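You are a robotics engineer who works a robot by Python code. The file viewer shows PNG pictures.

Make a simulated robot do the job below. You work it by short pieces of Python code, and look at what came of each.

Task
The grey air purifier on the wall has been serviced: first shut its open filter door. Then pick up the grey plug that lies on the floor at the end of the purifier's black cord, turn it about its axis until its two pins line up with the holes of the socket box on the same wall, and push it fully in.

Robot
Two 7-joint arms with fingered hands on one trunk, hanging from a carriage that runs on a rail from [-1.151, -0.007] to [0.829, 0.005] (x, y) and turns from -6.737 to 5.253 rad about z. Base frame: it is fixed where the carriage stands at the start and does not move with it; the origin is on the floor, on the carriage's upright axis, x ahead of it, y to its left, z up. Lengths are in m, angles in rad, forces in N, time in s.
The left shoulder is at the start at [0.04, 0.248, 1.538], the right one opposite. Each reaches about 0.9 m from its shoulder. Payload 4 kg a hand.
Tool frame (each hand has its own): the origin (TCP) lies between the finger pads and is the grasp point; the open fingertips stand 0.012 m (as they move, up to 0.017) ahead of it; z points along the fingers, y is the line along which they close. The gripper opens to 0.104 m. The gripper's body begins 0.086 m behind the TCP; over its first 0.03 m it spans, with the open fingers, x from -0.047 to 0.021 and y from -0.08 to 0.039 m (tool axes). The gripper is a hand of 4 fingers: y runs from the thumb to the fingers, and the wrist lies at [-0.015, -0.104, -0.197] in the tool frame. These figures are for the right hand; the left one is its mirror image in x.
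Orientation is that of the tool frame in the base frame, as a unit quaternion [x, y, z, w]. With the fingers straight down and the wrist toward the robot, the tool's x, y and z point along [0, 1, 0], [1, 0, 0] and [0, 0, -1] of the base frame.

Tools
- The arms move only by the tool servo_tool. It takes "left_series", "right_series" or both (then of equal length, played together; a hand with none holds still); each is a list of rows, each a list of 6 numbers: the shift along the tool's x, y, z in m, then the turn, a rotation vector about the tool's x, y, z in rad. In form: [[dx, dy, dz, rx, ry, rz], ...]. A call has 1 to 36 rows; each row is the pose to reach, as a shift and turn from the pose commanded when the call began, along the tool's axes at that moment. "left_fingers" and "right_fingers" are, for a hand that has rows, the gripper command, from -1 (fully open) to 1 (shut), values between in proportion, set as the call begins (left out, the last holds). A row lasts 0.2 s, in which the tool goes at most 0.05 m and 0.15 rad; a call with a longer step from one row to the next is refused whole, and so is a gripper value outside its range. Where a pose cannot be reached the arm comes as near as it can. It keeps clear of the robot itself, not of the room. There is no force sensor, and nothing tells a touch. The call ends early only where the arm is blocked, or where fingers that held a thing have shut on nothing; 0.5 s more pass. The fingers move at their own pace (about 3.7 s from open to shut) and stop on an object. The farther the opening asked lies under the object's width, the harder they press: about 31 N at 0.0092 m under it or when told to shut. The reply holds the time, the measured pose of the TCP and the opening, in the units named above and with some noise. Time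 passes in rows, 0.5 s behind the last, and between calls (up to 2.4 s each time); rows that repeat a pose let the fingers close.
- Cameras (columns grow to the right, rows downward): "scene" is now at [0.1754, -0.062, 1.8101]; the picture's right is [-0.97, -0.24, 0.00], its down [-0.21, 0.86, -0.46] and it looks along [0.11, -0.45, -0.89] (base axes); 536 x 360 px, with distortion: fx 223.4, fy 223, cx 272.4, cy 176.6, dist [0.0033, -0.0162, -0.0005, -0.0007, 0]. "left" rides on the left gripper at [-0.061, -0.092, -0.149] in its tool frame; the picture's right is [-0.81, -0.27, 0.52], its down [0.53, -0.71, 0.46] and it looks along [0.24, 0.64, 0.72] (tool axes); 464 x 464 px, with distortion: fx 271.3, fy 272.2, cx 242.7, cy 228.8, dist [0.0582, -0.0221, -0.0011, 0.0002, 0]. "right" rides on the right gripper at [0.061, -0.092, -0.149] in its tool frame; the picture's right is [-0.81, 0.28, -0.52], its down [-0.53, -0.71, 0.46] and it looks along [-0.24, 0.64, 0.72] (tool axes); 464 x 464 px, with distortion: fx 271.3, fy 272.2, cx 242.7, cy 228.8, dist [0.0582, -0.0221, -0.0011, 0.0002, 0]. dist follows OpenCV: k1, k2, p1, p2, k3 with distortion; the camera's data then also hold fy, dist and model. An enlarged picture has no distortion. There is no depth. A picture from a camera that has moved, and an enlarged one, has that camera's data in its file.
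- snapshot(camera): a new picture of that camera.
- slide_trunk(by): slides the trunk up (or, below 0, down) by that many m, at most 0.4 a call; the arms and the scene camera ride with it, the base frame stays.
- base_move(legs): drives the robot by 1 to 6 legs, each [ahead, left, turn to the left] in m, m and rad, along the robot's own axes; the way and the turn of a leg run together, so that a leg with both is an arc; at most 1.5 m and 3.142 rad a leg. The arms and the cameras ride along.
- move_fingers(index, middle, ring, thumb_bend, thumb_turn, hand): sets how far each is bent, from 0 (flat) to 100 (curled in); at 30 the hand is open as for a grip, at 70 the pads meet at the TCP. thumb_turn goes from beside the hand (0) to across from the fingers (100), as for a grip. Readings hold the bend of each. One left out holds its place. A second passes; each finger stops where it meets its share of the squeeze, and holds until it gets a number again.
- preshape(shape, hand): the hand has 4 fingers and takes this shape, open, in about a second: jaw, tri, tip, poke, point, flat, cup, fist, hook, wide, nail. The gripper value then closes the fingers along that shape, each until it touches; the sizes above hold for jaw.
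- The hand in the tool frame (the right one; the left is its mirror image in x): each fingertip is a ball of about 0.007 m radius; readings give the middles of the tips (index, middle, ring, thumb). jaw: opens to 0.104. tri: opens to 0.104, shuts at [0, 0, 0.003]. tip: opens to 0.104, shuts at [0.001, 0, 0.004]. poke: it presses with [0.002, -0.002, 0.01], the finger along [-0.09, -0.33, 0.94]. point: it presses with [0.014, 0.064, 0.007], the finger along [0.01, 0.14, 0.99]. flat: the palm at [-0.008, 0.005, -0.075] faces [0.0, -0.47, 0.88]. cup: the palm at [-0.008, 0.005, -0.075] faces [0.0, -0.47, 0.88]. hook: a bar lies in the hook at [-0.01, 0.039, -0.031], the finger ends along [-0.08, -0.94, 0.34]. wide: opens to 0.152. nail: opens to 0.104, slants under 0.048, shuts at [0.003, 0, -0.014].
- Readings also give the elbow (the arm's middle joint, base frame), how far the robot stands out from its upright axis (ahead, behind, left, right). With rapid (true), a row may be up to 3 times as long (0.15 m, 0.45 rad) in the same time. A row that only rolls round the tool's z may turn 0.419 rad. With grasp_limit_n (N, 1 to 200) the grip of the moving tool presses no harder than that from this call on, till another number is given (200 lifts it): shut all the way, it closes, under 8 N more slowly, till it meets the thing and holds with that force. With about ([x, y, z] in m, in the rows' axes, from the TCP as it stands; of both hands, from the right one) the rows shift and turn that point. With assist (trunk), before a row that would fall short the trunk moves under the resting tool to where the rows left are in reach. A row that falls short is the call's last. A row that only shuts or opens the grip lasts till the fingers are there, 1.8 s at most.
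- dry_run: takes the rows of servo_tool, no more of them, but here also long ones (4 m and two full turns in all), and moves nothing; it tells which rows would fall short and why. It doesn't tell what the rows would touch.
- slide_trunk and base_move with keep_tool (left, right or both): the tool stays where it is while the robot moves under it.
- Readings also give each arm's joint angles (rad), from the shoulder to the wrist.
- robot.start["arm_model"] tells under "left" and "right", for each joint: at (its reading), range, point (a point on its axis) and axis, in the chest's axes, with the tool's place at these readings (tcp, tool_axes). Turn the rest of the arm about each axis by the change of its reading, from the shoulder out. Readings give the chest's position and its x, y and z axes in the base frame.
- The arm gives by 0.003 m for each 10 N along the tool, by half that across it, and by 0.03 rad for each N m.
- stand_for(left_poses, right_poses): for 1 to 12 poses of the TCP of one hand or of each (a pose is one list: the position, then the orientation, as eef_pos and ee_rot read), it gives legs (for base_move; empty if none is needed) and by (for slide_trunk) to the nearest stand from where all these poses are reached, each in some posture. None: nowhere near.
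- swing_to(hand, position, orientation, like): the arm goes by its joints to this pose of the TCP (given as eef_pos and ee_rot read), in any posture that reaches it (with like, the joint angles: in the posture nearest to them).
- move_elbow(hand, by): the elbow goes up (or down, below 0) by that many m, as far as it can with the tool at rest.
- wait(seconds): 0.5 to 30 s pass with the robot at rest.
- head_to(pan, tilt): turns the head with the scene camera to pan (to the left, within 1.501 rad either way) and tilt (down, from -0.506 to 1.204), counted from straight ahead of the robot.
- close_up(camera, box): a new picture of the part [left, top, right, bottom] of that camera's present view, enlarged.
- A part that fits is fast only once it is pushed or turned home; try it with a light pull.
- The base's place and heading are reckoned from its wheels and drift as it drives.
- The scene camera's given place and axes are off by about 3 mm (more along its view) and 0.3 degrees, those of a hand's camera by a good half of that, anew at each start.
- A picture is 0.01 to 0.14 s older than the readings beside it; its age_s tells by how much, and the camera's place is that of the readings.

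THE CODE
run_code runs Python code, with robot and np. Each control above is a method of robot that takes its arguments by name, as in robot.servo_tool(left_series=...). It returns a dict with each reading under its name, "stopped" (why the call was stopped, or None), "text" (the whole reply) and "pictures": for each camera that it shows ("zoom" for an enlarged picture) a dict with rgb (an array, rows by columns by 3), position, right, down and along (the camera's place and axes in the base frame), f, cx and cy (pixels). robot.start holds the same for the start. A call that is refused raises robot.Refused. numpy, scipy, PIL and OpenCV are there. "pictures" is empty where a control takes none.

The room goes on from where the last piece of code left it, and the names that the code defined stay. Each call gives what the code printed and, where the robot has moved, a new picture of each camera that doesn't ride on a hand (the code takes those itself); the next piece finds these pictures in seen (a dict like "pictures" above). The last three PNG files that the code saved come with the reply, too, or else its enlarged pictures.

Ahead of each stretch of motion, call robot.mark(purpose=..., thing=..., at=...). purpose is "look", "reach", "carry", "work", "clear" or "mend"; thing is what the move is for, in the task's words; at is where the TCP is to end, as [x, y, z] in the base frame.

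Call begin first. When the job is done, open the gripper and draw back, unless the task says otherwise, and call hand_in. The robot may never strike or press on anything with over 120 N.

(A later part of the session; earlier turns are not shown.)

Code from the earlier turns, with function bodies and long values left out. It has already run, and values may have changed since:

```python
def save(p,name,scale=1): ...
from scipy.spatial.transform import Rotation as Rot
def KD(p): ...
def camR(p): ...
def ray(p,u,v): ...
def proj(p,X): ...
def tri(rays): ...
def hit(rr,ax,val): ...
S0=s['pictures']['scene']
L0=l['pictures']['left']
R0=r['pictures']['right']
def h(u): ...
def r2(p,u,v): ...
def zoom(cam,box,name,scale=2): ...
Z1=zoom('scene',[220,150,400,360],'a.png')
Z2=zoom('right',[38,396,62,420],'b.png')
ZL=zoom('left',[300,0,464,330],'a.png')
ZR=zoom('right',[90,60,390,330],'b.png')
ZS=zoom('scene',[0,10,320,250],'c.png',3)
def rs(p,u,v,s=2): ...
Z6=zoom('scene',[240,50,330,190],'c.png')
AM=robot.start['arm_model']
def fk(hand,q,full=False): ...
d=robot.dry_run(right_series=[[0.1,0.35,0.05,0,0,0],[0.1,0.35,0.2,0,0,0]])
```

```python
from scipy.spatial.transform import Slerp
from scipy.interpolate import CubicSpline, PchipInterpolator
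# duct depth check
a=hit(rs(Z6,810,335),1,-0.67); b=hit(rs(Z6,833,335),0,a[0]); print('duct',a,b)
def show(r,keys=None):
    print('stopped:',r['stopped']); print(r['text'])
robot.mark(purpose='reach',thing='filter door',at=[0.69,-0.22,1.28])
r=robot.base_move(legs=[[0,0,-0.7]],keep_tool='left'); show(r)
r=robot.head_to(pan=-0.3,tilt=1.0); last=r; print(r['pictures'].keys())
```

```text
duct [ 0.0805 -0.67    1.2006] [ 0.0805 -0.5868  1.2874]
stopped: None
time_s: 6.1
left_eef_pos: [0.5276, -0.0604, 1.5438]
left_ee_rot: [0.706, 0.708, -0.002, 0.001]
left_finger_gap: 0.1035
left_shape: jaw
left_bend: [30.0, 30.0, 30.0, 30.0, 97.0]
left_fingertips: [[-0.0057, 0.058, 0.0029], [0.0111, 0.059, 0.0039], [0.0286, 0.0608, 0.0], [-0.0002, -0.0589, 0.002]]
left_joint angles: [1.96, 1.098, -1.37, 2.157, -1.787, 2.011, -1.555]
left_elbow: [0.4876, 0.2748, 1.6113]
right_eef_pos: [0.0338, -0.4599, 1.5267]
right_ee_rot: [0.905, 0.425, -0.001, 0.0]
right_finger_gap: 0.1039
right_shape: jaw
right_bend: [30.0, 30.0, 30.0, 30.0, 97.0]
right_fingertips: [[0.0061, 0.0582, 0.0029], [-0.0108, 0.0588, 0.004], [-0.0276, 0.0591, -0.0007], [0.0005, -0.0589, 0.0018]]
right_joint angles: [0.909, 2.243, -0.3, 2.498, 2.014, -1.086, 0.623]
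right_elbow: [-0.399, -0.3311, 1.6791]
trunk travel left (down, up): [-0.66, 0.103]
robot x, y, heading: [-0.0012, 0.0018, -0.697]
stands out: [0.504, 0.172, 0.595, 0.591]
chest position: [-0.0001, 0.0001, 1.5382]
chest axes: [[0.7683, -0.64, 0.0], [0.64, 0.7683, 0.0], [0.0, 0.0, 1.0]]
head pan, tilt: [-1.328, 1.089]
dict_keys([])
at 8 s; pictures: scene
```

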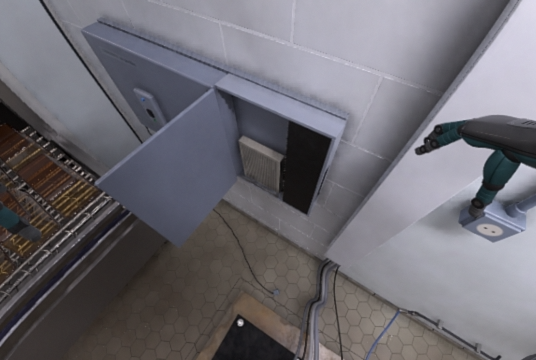

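```python
print(last['text'])
S1=seen['scene']; print({k:v for k,v in S1.items() if k!='rgb'})
print(hit(ray(S1,489,230),1,-0.62))
ZA=zoom('scene',[445,185,536,255],'a.png')
R1=robot.snapshot(camera='right')['pictures']['right']; save(R1,'b.png',2)
ZB=zoom('scene',[255,275,295,305],'c.png')
```

```text
time_s: 7.8
left_eef_pos: [0.5276, -0.0606, 1.5438]
left_ee_rot: [0.706, 0.708, -0.002, 0.001]
left_finger_gap: 0.1035
left_shape: jaw
left_bend: [30.0, 30.0, 30.0, 30.0, 97.0]
left_fingertips: [[-0.0057, 0.058, 0.0029], [0.0111, 0.059, 0.0039], [0.0286, 0.0608, 0.0], [-0.0002, -0.0589, 0.002]]
left_joint angles: [1.96, 1.098, -1.37, 2.157, -1.789, 2.011, -1.555]
left_elbow: [0.4876, 0.2748, 1.6113]
right_eef_pos: [0.0339, -0.4599, 1.5267]
right_ee_rot: [0.905, 0.425, -0.001, 0.0]
right_finger_gap: 0.1039
right_shape: jaw
right_bend: [30.0, 30.0, 30.0, 30.0, 97.0]
right_fingertips: [[0.0061, 0.0582, 0.0029], [-0.0108, 0.0588, 0.004], [-0.0276, 0.0591, -0.0007], [0.0005, -0.0589, 0.0018]]
right_joint angles: [0.908, 2.243, -0.3, 2.498, 2.014, -1.086, 0.623]
right_elbow: [-0.399, -0.3311, 1.6791]
trunk travel left (down, up): [-0.66, 0.103]
robot x, y, heading: [-0.0012, 0.0018, -0.697]
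stands out: [0.504, 0.172, 0.595, 0.591]
chest position: [-0.0001, 0.0001, 1.5382]
chest axes: [[0.7684, -0.64, 0.0], [0.64, 0.7684, 0.0], [0.0, 0.0, 1.0]]
head pan, tilt: [-0.3, 1.002]
{'position': array([ 0.1609, -0.1607,  1.8159]), 'right': array([-0.8387, -0.5446,  0.    ]), 'down': array([-0.4588,  0.7066, -0.5388]), 'along': array([ 0.2934, -0.4519, -0.8424]), 'f': 223.4, 'cx': 272.4, 'cy': 176.6, 'fy': 223.0, 'dist': array([ 0.0033, -0.0162, -0.0005, -0.0007,  0.    ]), 'model': 'radial', 'age_s': 0.019}
[-0.202  -0.62    1.2681]
at 8 s; pictures: a.png, b.png, c.png
```

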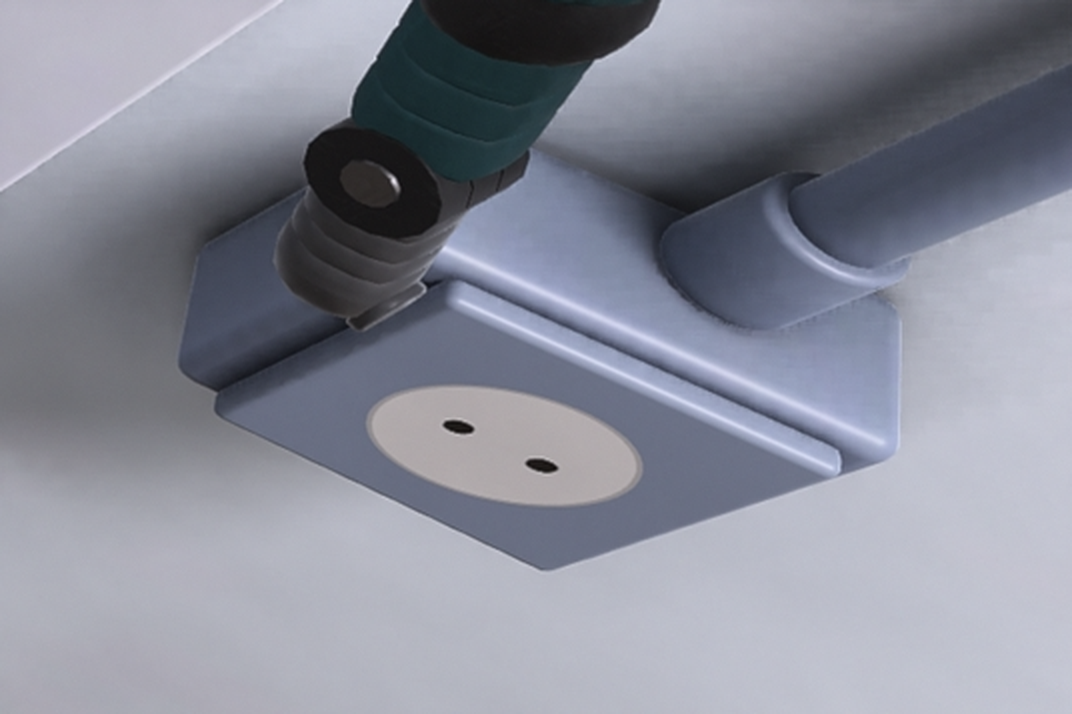

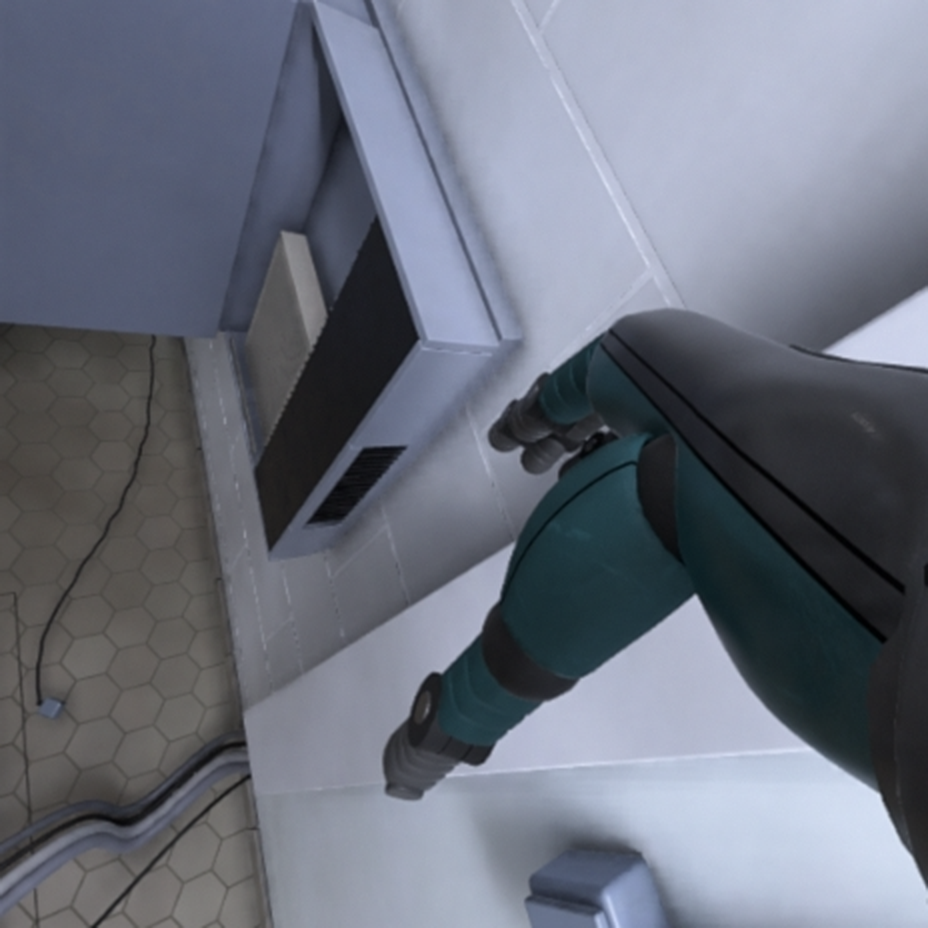

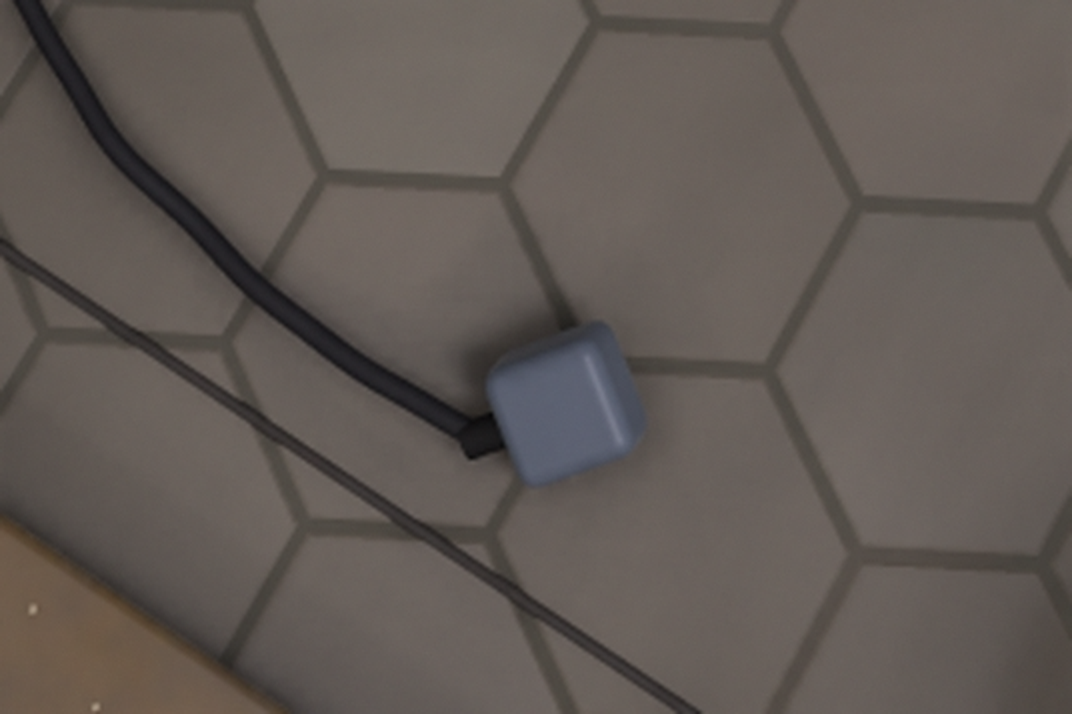

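```python
ZC=zoom('scene',[80,55,360,255],'a.png',3)
ZD=zoom('right',[80,0,290,290],'b.png',3)
ZE=zoom('right',[13,342,37,366],'c.png',2)
ZF=zoom('right',[255,404,335,464],None)
ZG=zoom('scene',[455,200,535,252],None)
```

```text
at 8 s; pictures: a.png, b.png, c.png
```

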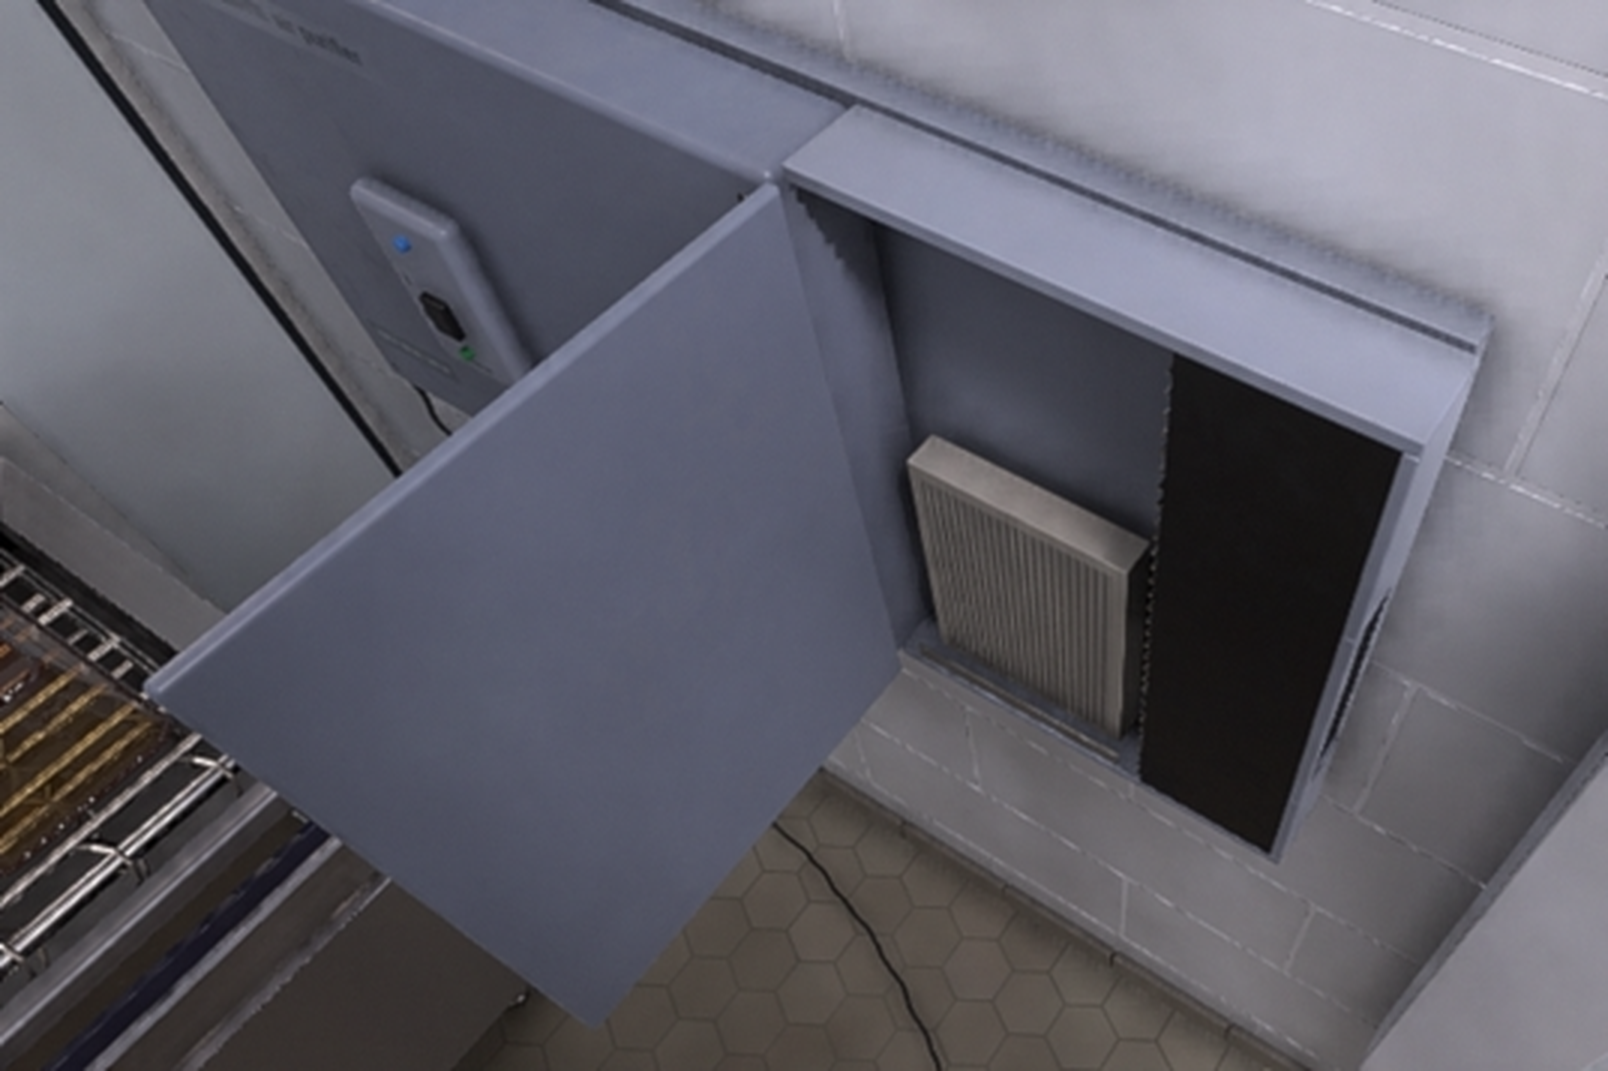

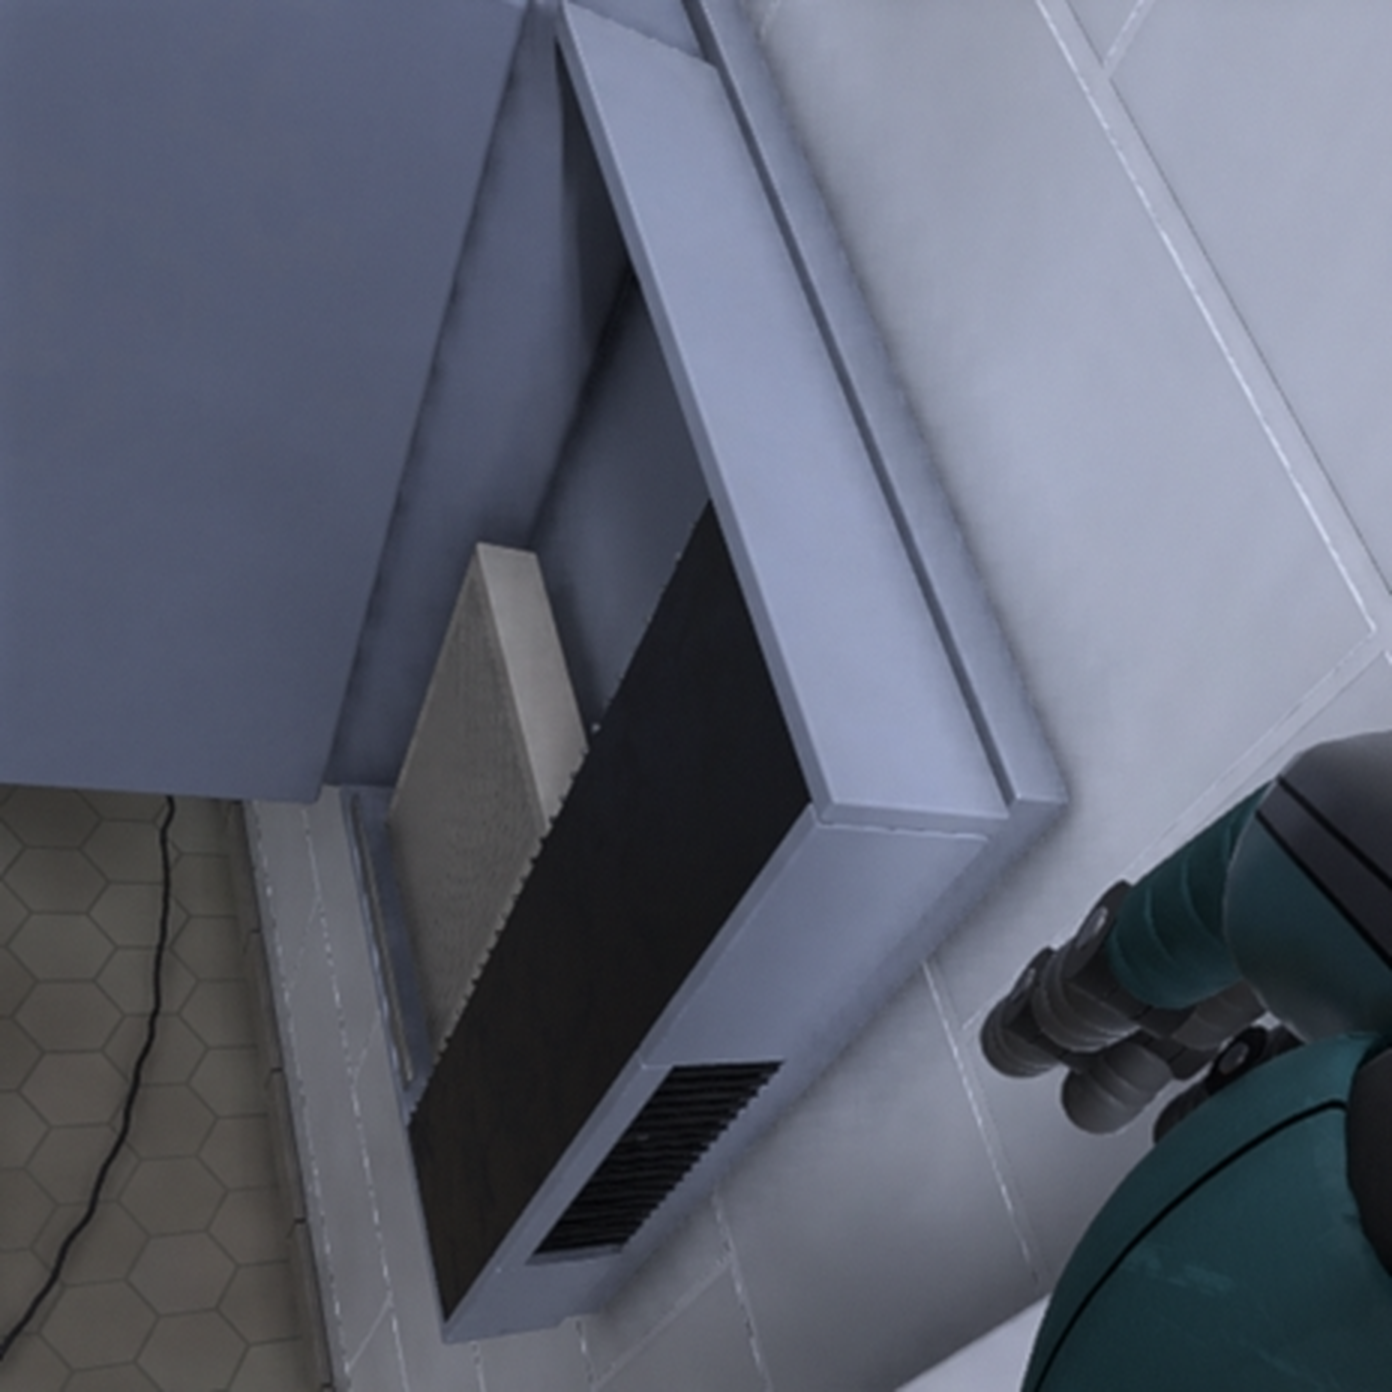

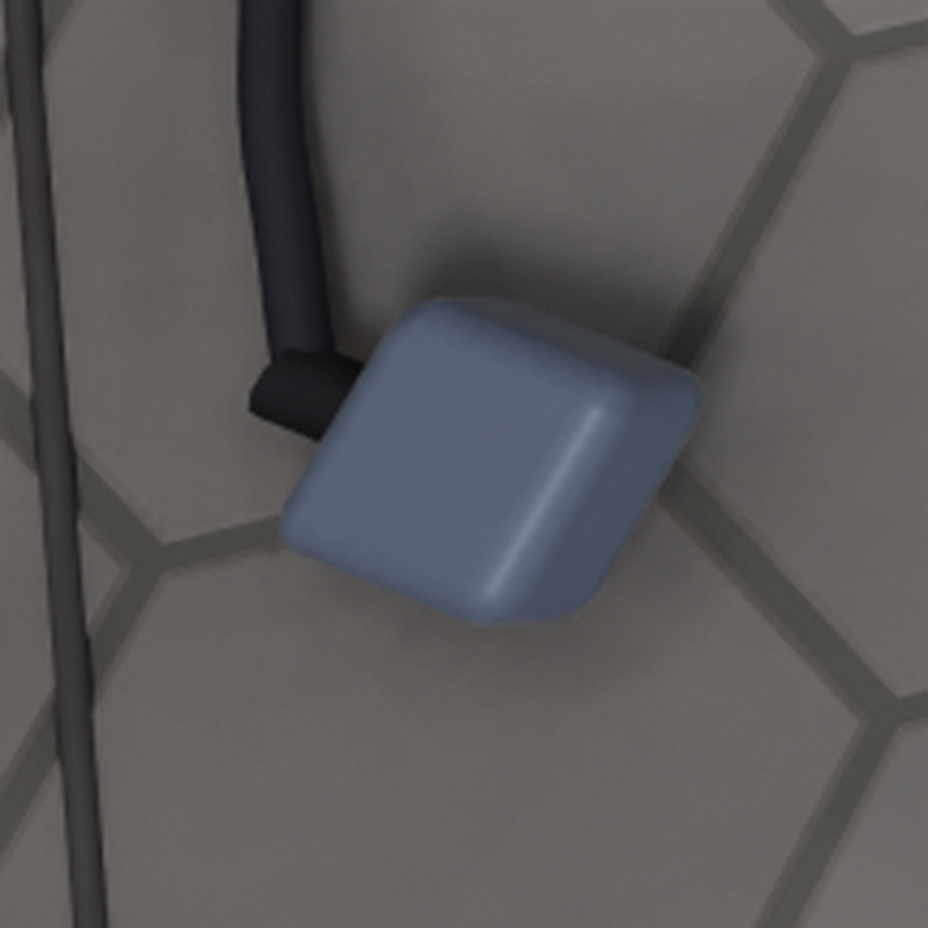

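```python
print('top front near',tri([rs(ZS,1408,361,3),rs(ZC,1423,444,3),rs(ZD,833,801,3)]))
print('top front hinge',tri([rs(ZS,842,269,3),rs(ZC,784,165,3),rs(ZD,563,0,3)]))
print('top back hinge',tri([rs(ZS,879,210,3),rs(ZC,857,105,3),rs(ZD,718,69,3)]))
print('wall corner',tri([rs(ZS,1421,263,3),rs(ZC,1494,316,3),rs(ZD,1069,798,3)]))
print('bot front near',tri([rs(ZS,1358,736,3),rs(ZC,1277,862,3),rs(ZD,445,1341,3),rs(R0,345,891)]))
print('door hinge top',tri([rs(ZS,838,288,3),rs(ZC,768,187,3),rs(ZD,530,0,3)]))
print('door free top',tri([rs(ZS,481,782,3),rs(ZL,526,590),rs(ZR,222,137),rs(ZC,153,686,3)]))
print('plug',tri([rs(Z2,482,480),rs(ZB,566,403),rs(ZE,491,459)]))
print('socket plate TL',tri([rs(ZA,455,292),rs(R1,601,911)]),tri([rs(ZA,217,405),rs(R1,527,901)]))

def pose(r,hand): return np.array(r[hand+'_eef_pos'],float),Rot.from_quat(r[hand+'_ee_rot'])
CMD={h_:pose(last,h_) for h_ in('left','right')}
def rows_of(hand,poses,frm=None):
    p0,q0=frm or CMD[hand]
    return [[float(x) for x in np.r_[q0.inv().apply(p-p0),(q0.inv()*q).as_rotvec()]] for p,q in poses]
def path(keys,v=0.04,w=0.12,ramp=2.5):
    # keys: list of (p,R); smooth curve, resampled with eased speed
    P=np.array([k[0] for k in keys]); Q=Rot.concatenate([k[1] for k in keys])
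    seg=[max(np.linalg.norm(P[i+1]-P[i])/v,(Q[i].inv()*Q[i+1]).magnitude()/w,1e-6) for i in range(len(P)-1)]
    t=np.r_[0,np.cumsum(seg)]; fp=PchipInterpolator(t,P); fq=Slerp(t,Q)
    tt=np.linspace(0,t[-1],600); pp=fp(tt); qq=fq(tt)
    ds=np.maximum(np.linalg.norm(np.diff(pp,axis=0),axis=1)/v,(qq[:-1].inv()*qq[1:]).magnitude()/w); ss=np.r_[0,np.cumsum(ds)]
    n=1
    while True:
        i=np.arange(n); st=np.minimum(1,np.minimum((i+1)/ramp,(n-i)/ramp))
        if st.sum()>=ss[-1]: break
        n+=1
    sv=np.cumsum(st)/st.sum()*ss[-1]; tv=np.clip(np.interp(sv,ss,tt),0,t[-1]); tv[-1]=t[-1]
    return [(fp(x),fq(x)) for x in tv]
def go(hand,poses,**kw):
    global last
    r=robot.servo_tool(**{hand+'_series':rows_of(hand,poses)},**kw); last=r
    p,q=pose(r,hand); e=p-poses[-1][0]; er=(q*poses[-1][1].inv()).as_rotvec()
    print('t',r['time_s'],'stopped',r['stopped'],'pos',p,'err',e,'rot err',er,'gap',r[hand+'_finger_gap'],'q',r[hand+'_joint angles'],'elbow',r[hand+'_elbow'],'chest',r['chest position'])
    extra={k:v for k,v in r.items() if k not in robot.start}
    if extra: print(extra)
    CMD[hand]=poses[-1] if r['stopped'] is None else (p,q)
    return r
def dry(hand,poses):
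    d=robot.dry_run(**{hand+'_series':rows_of(hand,poses)}); print(d['text']); return d
RD=Rot.from_matrix(np.array([[0,1,0],[1,0,0],[0,0,-1.]]).T)
def Rx(a): return Rot.from_euler('x',a,degrees=True)
def Ry(a): return Rot.from_euler('y',a,degrees=True)
def Rz(a): return Rot.from_euler('z',a,degrees=True)
```

```text
top front near (array([ 0.2336, -0.5664,  1.3997]), array([0.0033, 0.0034, 0.0001]))
top front hinge (array([ 0.6289, -0.564 ,  1.3999]), array([0.002 , 0.0013, 0.0009]))
top back hinge (array([ 0.636 , -0.6355,  1.3967]), array([0.0022, 0.0019, 0.0012]))
wall corner (array([ 0.2412, -0.6618,  1.4033]), array([0.0022, 0.0017, 0.0005]))
bot front near (array([ 0.2382, -0.5694,  0.8809]), array([0.0026, 0.0039, 0.0031, 0.0058]))
door hinge top (array([ 0.6297, -0.5515,  1.3938]), array([0.002 , 0.0006, 0.0018]))
door free top (array([ 0.6294, -0.1567,  1.3931]), array([0.0048, 0.0065, 0.0038, 0.0052]))
plug (array([ 0.2236, -0.3037,  0.0793]), array([0.0047, 0.0052, 0.0031]))
socket plate TL (array([-0.1624, -0.6231,  1.3098]), array([0.0011, 0.0011])) (array([-0.1588, -0.615 ,  1.2369]), array([0.0032, 0.0032]))
at 8 s; pictures: none, as the robot has not moved
```

```python
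H=np.array([0.632,-0.552,0])
def doorpose(th,off=0.014,rho=0.34,z=1.28):
    t=np.radians(th); e=np.array([-np.cos(t),np.sin(t),0]); n=np.array([np.sin(t),np.cos(t),0])
    return H+rho*e+off*n+[0,0,z], Rz(-27-23*th/90)*Rx(-65)*RD
pe,qe=doorpose(90,0.055)
p0,q0=CMD['left']; sl=Slerp([0,1],Rot.concatenate([q0,qe]))
app=path([(p0,q0),(np.array([0.66,-0.075,1.44]),sl(0.45)),(np.array([0.715,-0.15,1.33]),sl(0.8)),(pe,qe)],v=0.035,w=0.11)
hp=np.array([[0,-0.06,0],[0,0.06,0],[0.03,0.06,0],[0,0,0],[-0.01,-0.045,-0.05],[0,-0.04,-0.1],[-0.061,-0.092,-0.149],[0.015,-0.104,-0.197]])
def boxd(X,lo,hi): return np.linalg.norm(np.maximum(np.maximum(np.array(lo)-X,X-np.array(hi)),0),axis=1)
print(len(app),np.min([boxd(p+q.apply(hp),[0.62,-0.55,0.86],[0.64,-0.15,1.40]) for p,q in app],axis=0))
arc=[doorpose(t) for t in np.linspace(90,0,10)]
d=dry('left',app+arc)
if d['text'].startswith('every row'):
    robot.mark(purpose='reach',thing='filter door',at=[float(x) for x in pe])
    go('left',app,left_fingers=0.9)
    L1=robot.snapshot(camera='left')['pictures']['left']; save(L1,'a.png',2)
```

```text
15 [0.0084 0.0856 0.0953 0.047  0.0496 0.0946 0.1064 0.1829]
left hand would fall short: row 13, 14, 15, 16, 24, 25 (row 13: joint 7 at its end (1 is at the shoulder); short by 0.014 m and 0.052 rad; another posture of the arm reaches the last pose; with assist the robot looks for a place from which the rows are in reach)
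left fingertips at the last pose, as now bent (base frame): [[0.341, -0.57, 1.284], [0.345, -0.565, 1.268], [0.351, -0.556, 1.254], [0.239, -0.514, 1.279]]
at 8 s; pictures: scene
```

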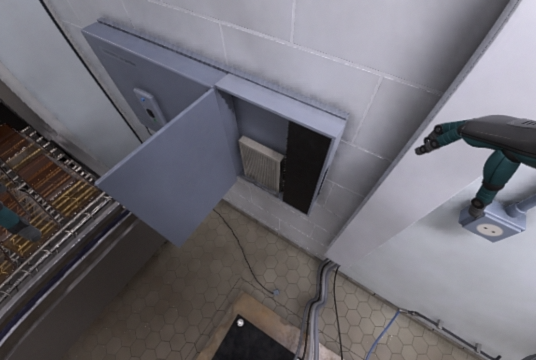

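```python
def chest_of(r): return np.array(r['chest position'],float), np.array(r['chest axes'],float).T
def ik(hand,q,p,Rq,ch,iters=60):
    c,C=ch; pt=C.T@(p-c); Rt=C.T@Rq.as_matrix(); q=np.array(q,float); rg=np.array(AM[hand]['range'])
    for _ in range(iters):
        P,T,pts,axs=fk(hand,q,True)
        e=np.r_[pt-P,0.3*Rot.from_matrix(Rt@T.T).as_rotvec()]
        if np.linalg.norm(e)<1e-4: break
        J=np.r_[np.cross(axs,P-pts).T,0.3*axs.T]
        dq=J.T@np.linalg.solve(J@J.T+1e-4*np.eye(6),e)
        blk=((q<=rg[:,0]+1e-6)&(dq<0))|((q>=rg[:,1]-1e-6)&(dq>0))
        if blk.any():
            J[:,blk]=0; dq=J.T@np.linalg.solve(J@J.T+1e-4*np.eye(6),e)
        q=np.clip(q+dq*min(1,0.3/np.abs(dq).max()),rg[:,0],rg[:,1])
    return q,np.linalg.norm(e),c+pts@C.T
ch=chest_of(last)
for rx,y0,y1 in[(-65,-50,-27),(-45,-50,-30),(-40,-55,-35),(-35,-55,-40),(-45,-40,-35),(-40,-45,-45)]:
    def dp(th,off=0.014,rho=0.34,z=1.28):
        t=np.radians(th); e=np.array([-np.cos(t),np.sin(t),0]); n=np.array([np.sin(t),np.cos(t),0])
        return H+rho*e+off*n+[0,0,z], Rz(y1+(y0-y1)*th/90)*Rx(rx)*RD
    q=last['left_joint angles']; print(rx,y0,y1)
    for p,Q in path([CMD['left'],dp(90,0.055)]): q,e,pts=ik('left',q,p,Q,ch)
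    for th in range(90,-1,-10):
        q,e,pts=ik('left',q,*dp(th),ch)
        if th%30==0: print('  ',th,q.round(2),round(e,4),'elb',pts[3].round(2),'wr',pts[5].round(2),'n',dp(th)[1].inv().apply([-np.sin(np.radians(th)),-np.cos(np.radians(th)),0]).round(2))
```

```text
-65 -50 -27
   90 [ 0.48  0.4   0.09  1.25 -1.71  1.35 -3.  ] 0.0421 elb [0.42 0.21 1.32] wr [0.71 0.   1.33] n [-0.32 -0.64  0.69]
   60 [ 0.09  0.26 -0.02  1.93 -1.99  1.1  -2.66] 0.0 elb [0.29 0.19 1.23] wr [ 0.52 -0.04  1.35] n [-0.4  -0.3   0.86]
   30 [ 0.02 -0.05 -0.36  2.02 -2.65  0.93 -2.35] 0.0001 elb [0.2  0.12 1.22] wr [ 0.36 -0.16  1.35] n [-0.42  0.08  0.9 ]
   0 [ 0.24 -0.4  -0.41  1.47 -2.86  0.65 -2.36] 0.0396 elb [ 0.18 -0.    1.26] wr [ 0.32 -0.32  1.33] n [-0.38  0.45  0.81]
-45 -50 -30
   90 [ 0.73  0.86 -0.64  1.39 -1.43  0.95 -2.98] 0.0 elb [0.47 0.24 1.39] wr [ 0.69 -0.04  1.41] n [-0.54 -0.64  0.54]
   60 [ 0.58  0.97 -0.79  2.02 -2.06  0.72 -2.12] 0.0 elb [0.45 0.28 1.38] wr [ 0.5  -0.07  1.41] n [-0.68 -0.29  0.68]
   30 [ 0.62  0.48 -0.95  2.03 -2.73  1.05 -1.64] 0.0 elb [0.42 0.14 1.3 ] wr [ 0.35 -0.19  1.41] n [-0.7   0.12  0.7 ]
   0 [ 1.01  0.05 -1.29  1.47 -2.85  1.01 -1.24] 0.0001 elb [ 0.4  -0.03  1.37] wr [ 0.28 -0.36  1.41] n [-0.61  0.5   0.61]
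-40 -55 -35
   90 [ 0.68  0.75 -0.47  1.39 -1.63  1.13 -3.  ] 0.0108 elb [0.47 0.23 1.39] wr [ 0.7  -0.04  1.42] n [-0.63 -0.57  0.53]
   60 [ 0.47  0.81 -0.57  2.   -2.06  0.95 -2.35] 0.0001 elb [0.43 0.25 1.34] wr [ 0.51 -0.08  1.42] n [-0.75 -0.2   0.63]
   30 [ 0.56  0.39 -0.83  2.   -2.67  1.15 -1.89] 0.0001 elb [0.39 0.13 1.29] wr [ 0.36 -0.2   1.42] n [-0.75  0.2   0.63]
   0 [ 0.88 -0.03 -1.09  1.43 -2.85  1.07 -1.59] 0.0001 elb [ 0.36 -0.03  1.34] wr [ 0.29 -0.36  1.42] n [-0.63  0.57  0.53]
-35 -55 -40
   90 [ 0.8   0.84 -0.67  1.41 -1.57  1.04 -3.  ] 0.0007 elb [0.48 0.22 1.39] wr [ 0.69 -0.05  1.43] n [-0.67 -0.57  0.47]
   60 [ 0.66  0.91 -0.79  2.   -2.05  0.9  -2.28] 0.0001 elb [0.46 0.26 1.38] wr [ 0.5  -0.09  1.43] n [-0.81 -0.17  0.56]
   30 [ 0.74  0.46 -0.99  1.98 -2.58  1.15 -1.84] 0.0001 elb [0.43 0.12 1.33] wr [ 0.36 -0.21  1.43] n [-0.79  0.26  0.55]
   0 [ 0.92 -0.06 -1.08  1.39 -2.76  1.1  -1.75] 0.0001 elb [ 0.36 -0.04  1.35] wr [ 0.29 -0.37  1.43] n [-0.63  0.64  0.44]
-45 -40 -35
   90 [ 1.23  1.1  -1.46  1.54 -1.17  0.49 -2.79] 0.0001 elb [0.49 0.27 1.48] wr [ 0.66 -0.03  1.41] n [-0.45 -0.77  0.45]
   60 [ 1.26  1.12 -1.6   2.07 -2.32  0.46 -1.53] 0.0 elb [0.49 0.28 1.49] wr [ 0.49 -0.07  1.41] n [-0.66 -0.37  0.66]
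   30 [ 1.14  0.65 -1.5   2.03 -2.71  0.86 -1.14] 0.0001 elb [0.49 0.13 1.43] wr [ 0.35 -0.19  1.41] n [-0.7   0.12  0.7 ]
   0 [ 1.2   0.1  -1.49  1.46 -2.69  0.87 -1.16] 0.0001 elb [ 0.42 -0.03  1.42] wr [ 0.29 -0.36  1.41] n [-0.58  0.57  0.58]
-40 -45 -45
   90 [ 1.21  1.06 -1.39  1.51 -1.23  0.6  -2.85] 0.0 elb [0.5  0.26 1.48] wr [ 0.67 -0.04  1.42] n [-0.54 -0.71  0.45]
   60 [ 1.28  1.09 -1.57  2.03 -2.06  0.51 -1.87] 0.0 elb [0.49 0.27 1.49] wr [ 0.5  -0.08  1.42] n [-0.74 -0.26  0.62]
   30 [ 1.2   0.64 -1.5   1.98 -2.5   0.8  -1.4 ] 0.0001 elb [0.5  0.13 1.44] wr [ 0.37 -0.2   1.42] n [-0.74  0.26  0.62]
   0 [ 1.26  0.1  -1.5   1.39 -2.44  0.78 -1.46] 0.0001 elb [ 0.43 -0.03  1.44] wr [ 0.32 -0.37  1.42] n [-0.54  0.71  0.45]
at 8 s; pictures: none, as the robot has not moved
```

```python
def doorpose(th,off=0.016,rho=0.34,z=1.30):
    t=np.radians(th); e=np.array([-np.cos(t),np.sin(t),0]); n=np.array([np.sin(t),np.cos(t),0])
    return H+rho*e+off*n+[0,0,z], Rz(-32-10*th/90)*Rx(-58+12*th/90)*RD
pe,qe=doorpose(90,0.06)
p0,q0=CMD['left']; sl=Slerp([0,1],Rot.concatenate([q0,qe]))
app=path([(p0,q0),(np.array([0.665,-0.085,1.47]),sl(0.45)),(np.array([0.72,-0.16,1.36]),sl(0.8)),(pe,qe)],v=0.028,w=0.09)
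print(len(app),np.min([boxd(p+q.apply(hp),[0.62,-0.55,0.86],[0.64,-0.15,1.40]) for p,q in app],axis=0))
arc=[doorpose(t) for t in np.linspace(90,0,16)]
d=dry('left',app+arc)
```

```text
16 [0.0074 0.0966 0.1105 0.052  0.038  0.0727 0.0725 0.1452]
left hand would fall short: row 30, 31, 32 (row 30: joint 5 at its end (1 is at the shoulder); short by 0.026 m and 0.017 rad; another posture of the arm reaches the last pose; with assist the robot looks for a place from which the rows are in reach)
left fingertips at the last pose, as now bent (base frame): [[0.338, -0.573, 1.303], [0.343, -0.566, 1.288], [0.351, -0.556, 1.276], [0.241, -0.507, 1.299]]
at 8 s; pictures: scene
```

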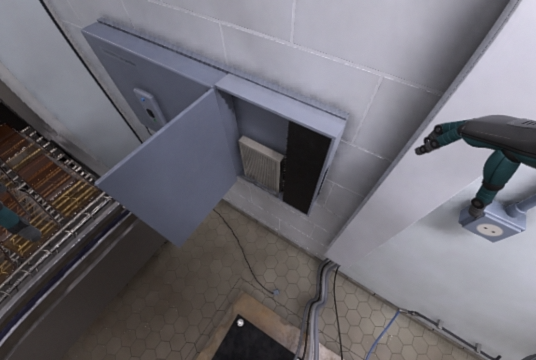

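```python
def mk(y0,y1,r0,r1,z0=1.30,z1=1.30):
    def f(th,off=0.016,rho=0.34):
        t=np.radians(th); e=np.array([-np.cos(t),np.sin(t),0]); n=np.array([np.sin(t),np.cos(t),0]); s=th/90
        return H+rho*e+off*n+[0,0,z1+(z0-z1)*s], Rz(y1+(y0-y1)*s)*Rx(r1+(r0-r1)*s)*RD
    return f
for a in[(-42,-42,-46,-56),(-42,-38,-46,-50),(-42,-42,-46,-46),(-42,-46,-46,-60),(-42,-35,-46,-46)]:
    f=mk(*a); print(a); d=dry('left',app+[f(t) for t in np.linspace(90,-2,16)])
```

```text
(-42, -42, -46, -56)
every row is in reach
left fingertips at the last pose, as now bent (base frame): [[0.331, -0.592, 1.303], [0.337, -0.586, 1.288], [0.347, -0.577, 1.276], [0.247, -0.511, 1.298]]
(-42, -38, -46, -50)
every row is in reach
left fingertips at the last pose, as now bent (base frame): [[0.334, -0.589, 1.302], [0.341, -0.582, 1.288], [0.35, -0.571, 1.278], [0.244, -0.514, 1.298]]
(-42, -42, -46, -46)
every row is in reach
left fingertips at the last pose, as now bent (base frame): [[0.331, -0.592, 1.302], [0.339, -0.585, 1.289], [0.349, -0.574, 1.279], [0.247, -0.511, 1.298]]
(-42, -46, -46, -60)
every row is in reach
left fingertips at the last pose, as now bent (base frame): [[0.328, -0.595, 1.303], [0.334, -0.59, 1.288], [0.343, -0.582, 1.275], [0.249, -0.508, 1.299]]
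(-42, -35, -46, -46)
every row is in reach
left fingertips at the last pose, as now bent (base frame): [[0.336, -0.587, 1.302], [0.343, -0.579, 1.289], [0.352, -0.567, 1.279], [0.242, -0.516, 1.298]]
at 8 s; pictures: scene
```

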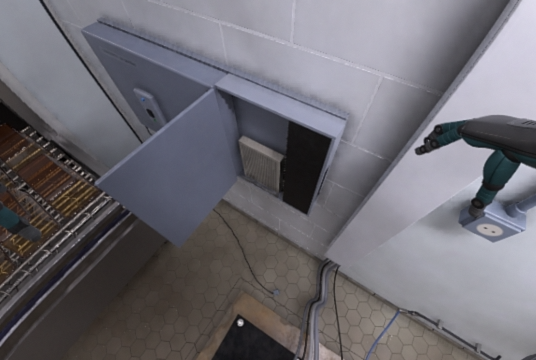

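```python
doorpose=mk(-42,-38,-46,-52)
pe,qe=doorpose(90,0.07)
app=path([(p0,q0),(np.array([0.665,-0.085,1.475]),sl(0.45)),(np.array([0.72,-0.16,1.365]),sl(0.8)),(pe,qe)],v=0.026,w=0.085)
d=dry('left',app+[doorpose(t) for t in np.linspace(90,-2,16)])
if d['text'].startswith('every row'):
    robot.mark(purpose='reach',thing='filter door',at=[float(x) for x in pe])
    go('left',app,left_fingers=0.9)
    print(last['left_fingertips'])
    L1=robot.snapshot(camera='left')['pictures']['left']; save(L1,'a.png',2)
```

```text
every row is in reach
left fingertips at the last pose, as now bent (base frame): [[0.334, -0.589, 1.302], [0.34, -0.582, 1.288], [0.35, -0.572, 1.277], [0.244, -0.514, 1.298]]
t 11.6 stopped None pos [ 0.7015 -0.2117  1.2982] err [-0.0005  0.0003 -0.0018] rot err [ 0.0021 -0.0039  0.0009] gap 0.0054 q [1.154, 0.981, -1.248, 1.269, -1.059, 0.702, -3.009] elbow [0.4988, 0.238, 1.4618] chest [-0.0, 0.0001, 1.5383]
{"left joints allow a turn about the tool's z of": [0.0, -1.92]}
[[-0.0056, 0.0091, 0.0044], [0.0099, 0.01, 0.0039], [0.028, 0.0108, 0.0004], [0.0005, -0.0098, 0.0026]]
at 12 s; pictures: scene, a.png
```

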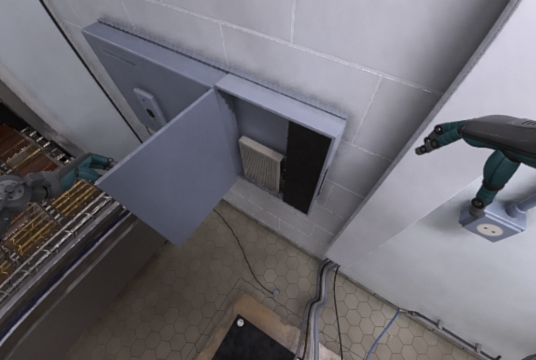

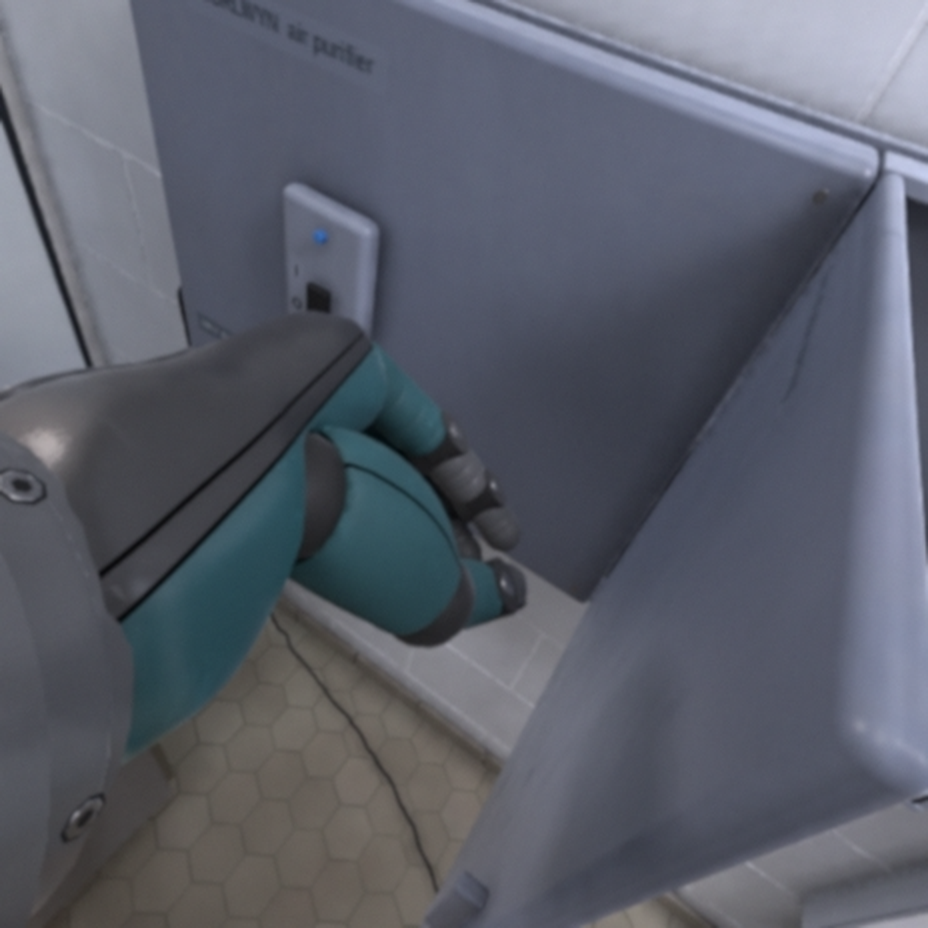

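```python
for th in (90,80,70,60,45,30,0):
    p,q=doorpose(th); X=p+q.apply(hp[4:])-H; t=np.radians(th)
    print(th,[(round(x@[-np.cos(t),np.sin(t),0],3),round(x@[np.sin(t),np.cos(t),0],3),round(x[2],3)) for x in X])
arc=path([CMD['left']]+[doorpose(t,rho=0.34+0.01*min(1,t/45)) for t in np.linspace(86,3.5,12)],v=0.022,ramp=4)
print(len(arc)); d=dry('left',arc)
if d['text'].startswith('every row'):
    robot.mark(purpose='work',thing='filter door',at=[float(x) for x in doorpose(0)[0]])
    go('left',arc)
    print(last['left_fingertips'])
    L2=robot.snapshot(camera='left')['pictures']['left']; save(L2,'a.png',2)
    ZD2=zoom('right',[80,0,290,290],'b.png',2)
```

```text
90 [(np.float64(0.392), np.float64(0.002), np.float64(1.342)), (np.float64(0.42), np.float64(0.034), np.float64(1.369)), (np.float64(0.45), np.float64(-0.009), np.float64(1.447)), (np.float64(0.523), np.float64(0.041), np.float64(1.426))]
80 [(np.float64(0.394), np.float64(0.011), np.float64(1.342)), (np.float64(0.417), np.float64(0.048), np.float64(1.369)), (np.float64(0.453), np.float64(0.011), np.float64(1.447)), (np.float64(0.517), np.float64(0.072), np.float64(1.424))]
70 [(np.float64(0.394), np.float64(0.021), np.float64(1.341)), (np.float64(0.411), np.float64(0.061), np.float64(1.368)), (np.float64(0.454), np.float64(0.031), np.float64(1.446)), (np.float64(0.506), np.float64(0.101), np.float64(1.422))]
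60 [(np.float64(0.393), np.float64(0.03), np.float64(1.341)), (np.float64(0.402), np.float64(0.073), np.float64(1.367)), (np.float64(0.45), np.float64(0.052), np.float64(1.445)), (np.float64(0.49), np.float64(0.129), np.float64(1.421))]
45 [(np.float64(0.388), np.float64(0.043), np.float64(1.34)), (np.float64(0.386), np.float64(0.088), np.float64(1.366)), (np.float64(0.438), np.float64(0.08), np.float64(1.444)), (np.float64(0.457), np.float64(0.165), np.float64(1.418))]
30 [(np.float64(0.379), np.float64(0.055), np.float64(1.34)), (np.float64(0.367), np.float64(0.098), np.float64(1.364)), (np.float64(0.419), np.float64(0.105), np.float64(1.443)), (np.float64(0.417), np.float64(0.191), np.float64(1.415))]
0 [(np.float64(0.355), np.float64(0.07), np.float64(1.339)), (np.float64(0.323), np.float64(0.103), np.float64(1.362)), (np.float64(0.363), np.float64(0.136), np.float64(1.44)), (np.float64(0.321), np.float64(0.21), np.float64(1.409))]
30
every row is in reach
left fingertips at the last pose, as now bent (base frame): [[0.296, -0.527, 1.302], [0.303, -0.519, 1.288], [0.311, -0.509, 1.278], [0.283, -0.512, 1.298]]
t 17.8 stopped None pos [ 0.2931 -0.5165  1.3009] err [ 0.0003 -0.0013  0.0009] rot err [ 0.0039 -0.0012  0.0028] gap 0.0055 q [1.063, 0.201, -1.342, 1.587, -2.712, 0.808, -1.257] elbow [0.4321, 0.0074, 1.3885] chest [-0.0001, -0.0, 1.538]
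{"left joints allow a turn about the tool's z of": [2.443, -2.269]}
[[-0.0056, 0.0091, 0.0044], [0.0099, 0.01, 0.0039], [0.028, 0.0108, 0.0004], [0.0005, -0.0098, 0.0026]]
at 18 s; pictures: scene, a.png, b.png
```

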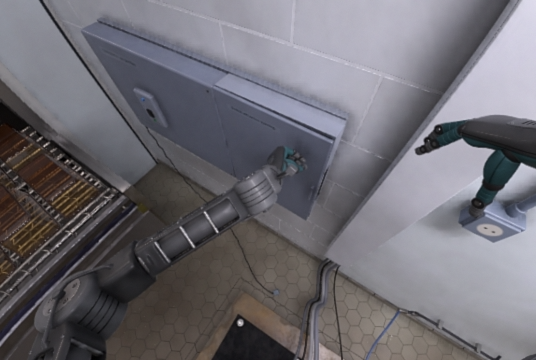

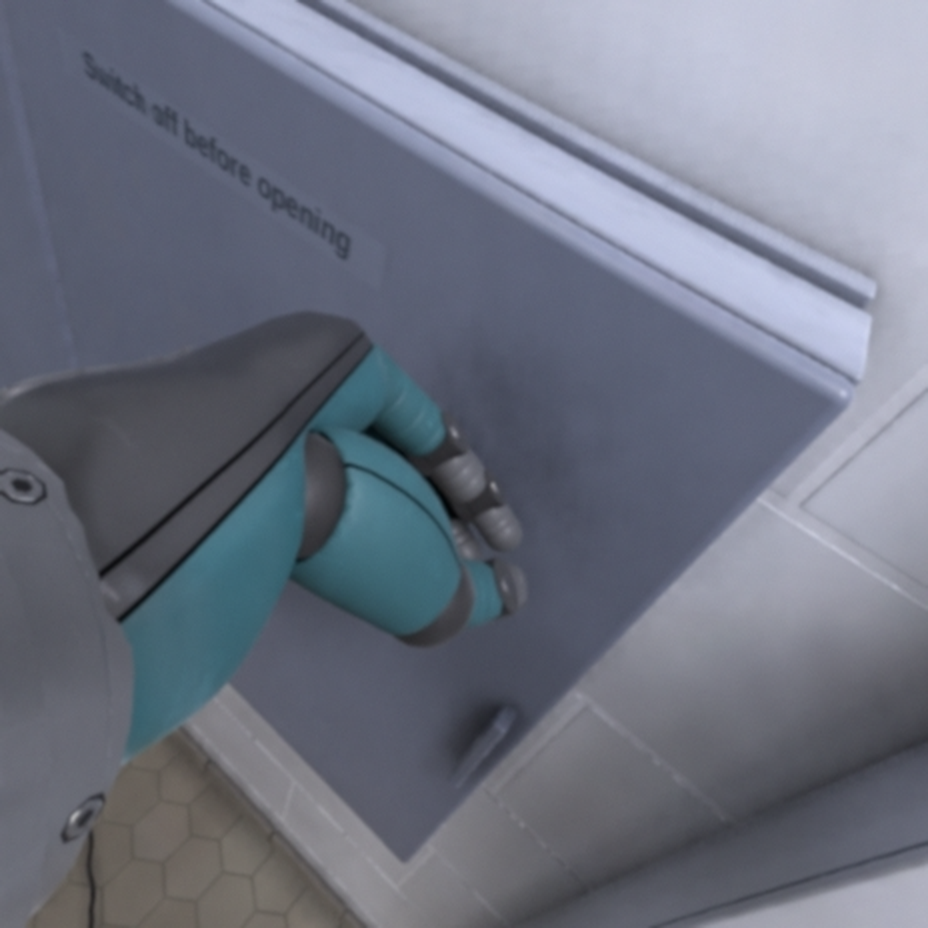

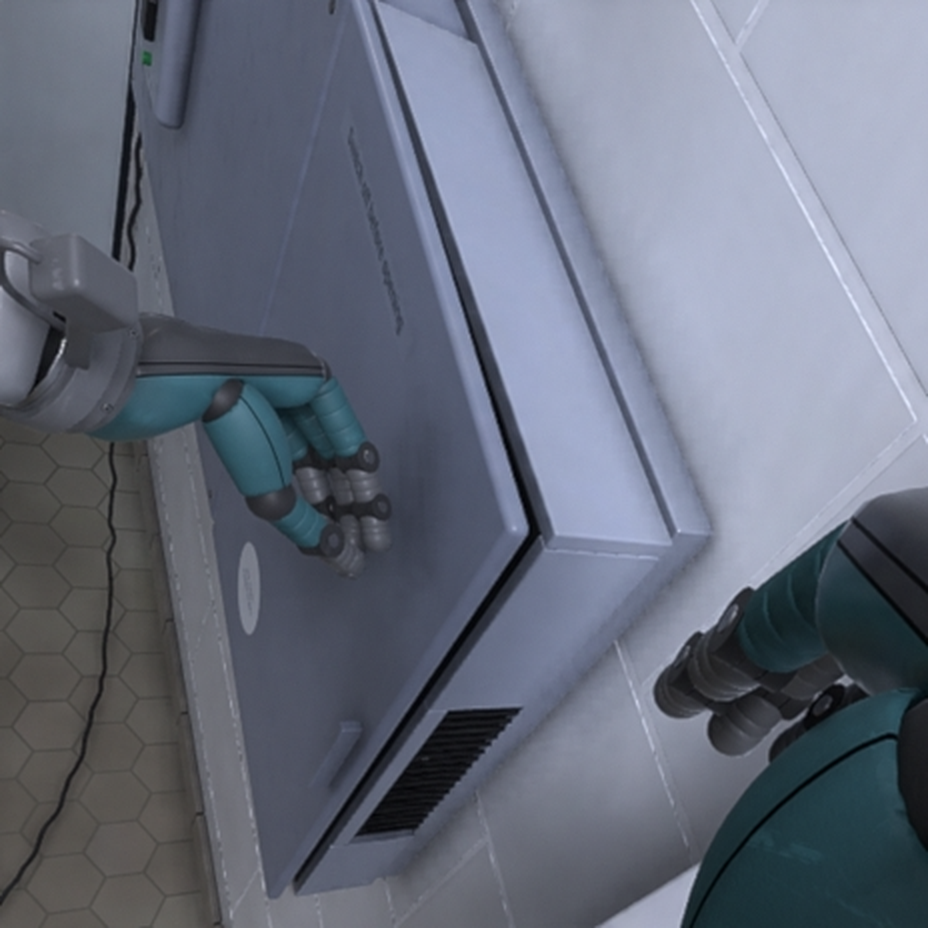

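```python
for n,(u,v,z) in dict(inner=(528,531,1.394),outer=(506,530,1.394),house=(555,534,1.40)).items(): print(n,hit(rs(ZD2,u,v),2,z))
G1=zoom('right',[180,140,240,200],'a.png')
G2=zoom('scene',[310,115,355,145],'b.png')
```

```text
inner [ 0.2383 -0.5563  1.394 ]
outer [ 0.2377 -0.5449  1.394 ]
house [ 0.2331 -0.5659  1.4   ]
at 18 s; pictures: a.png, b.png
```

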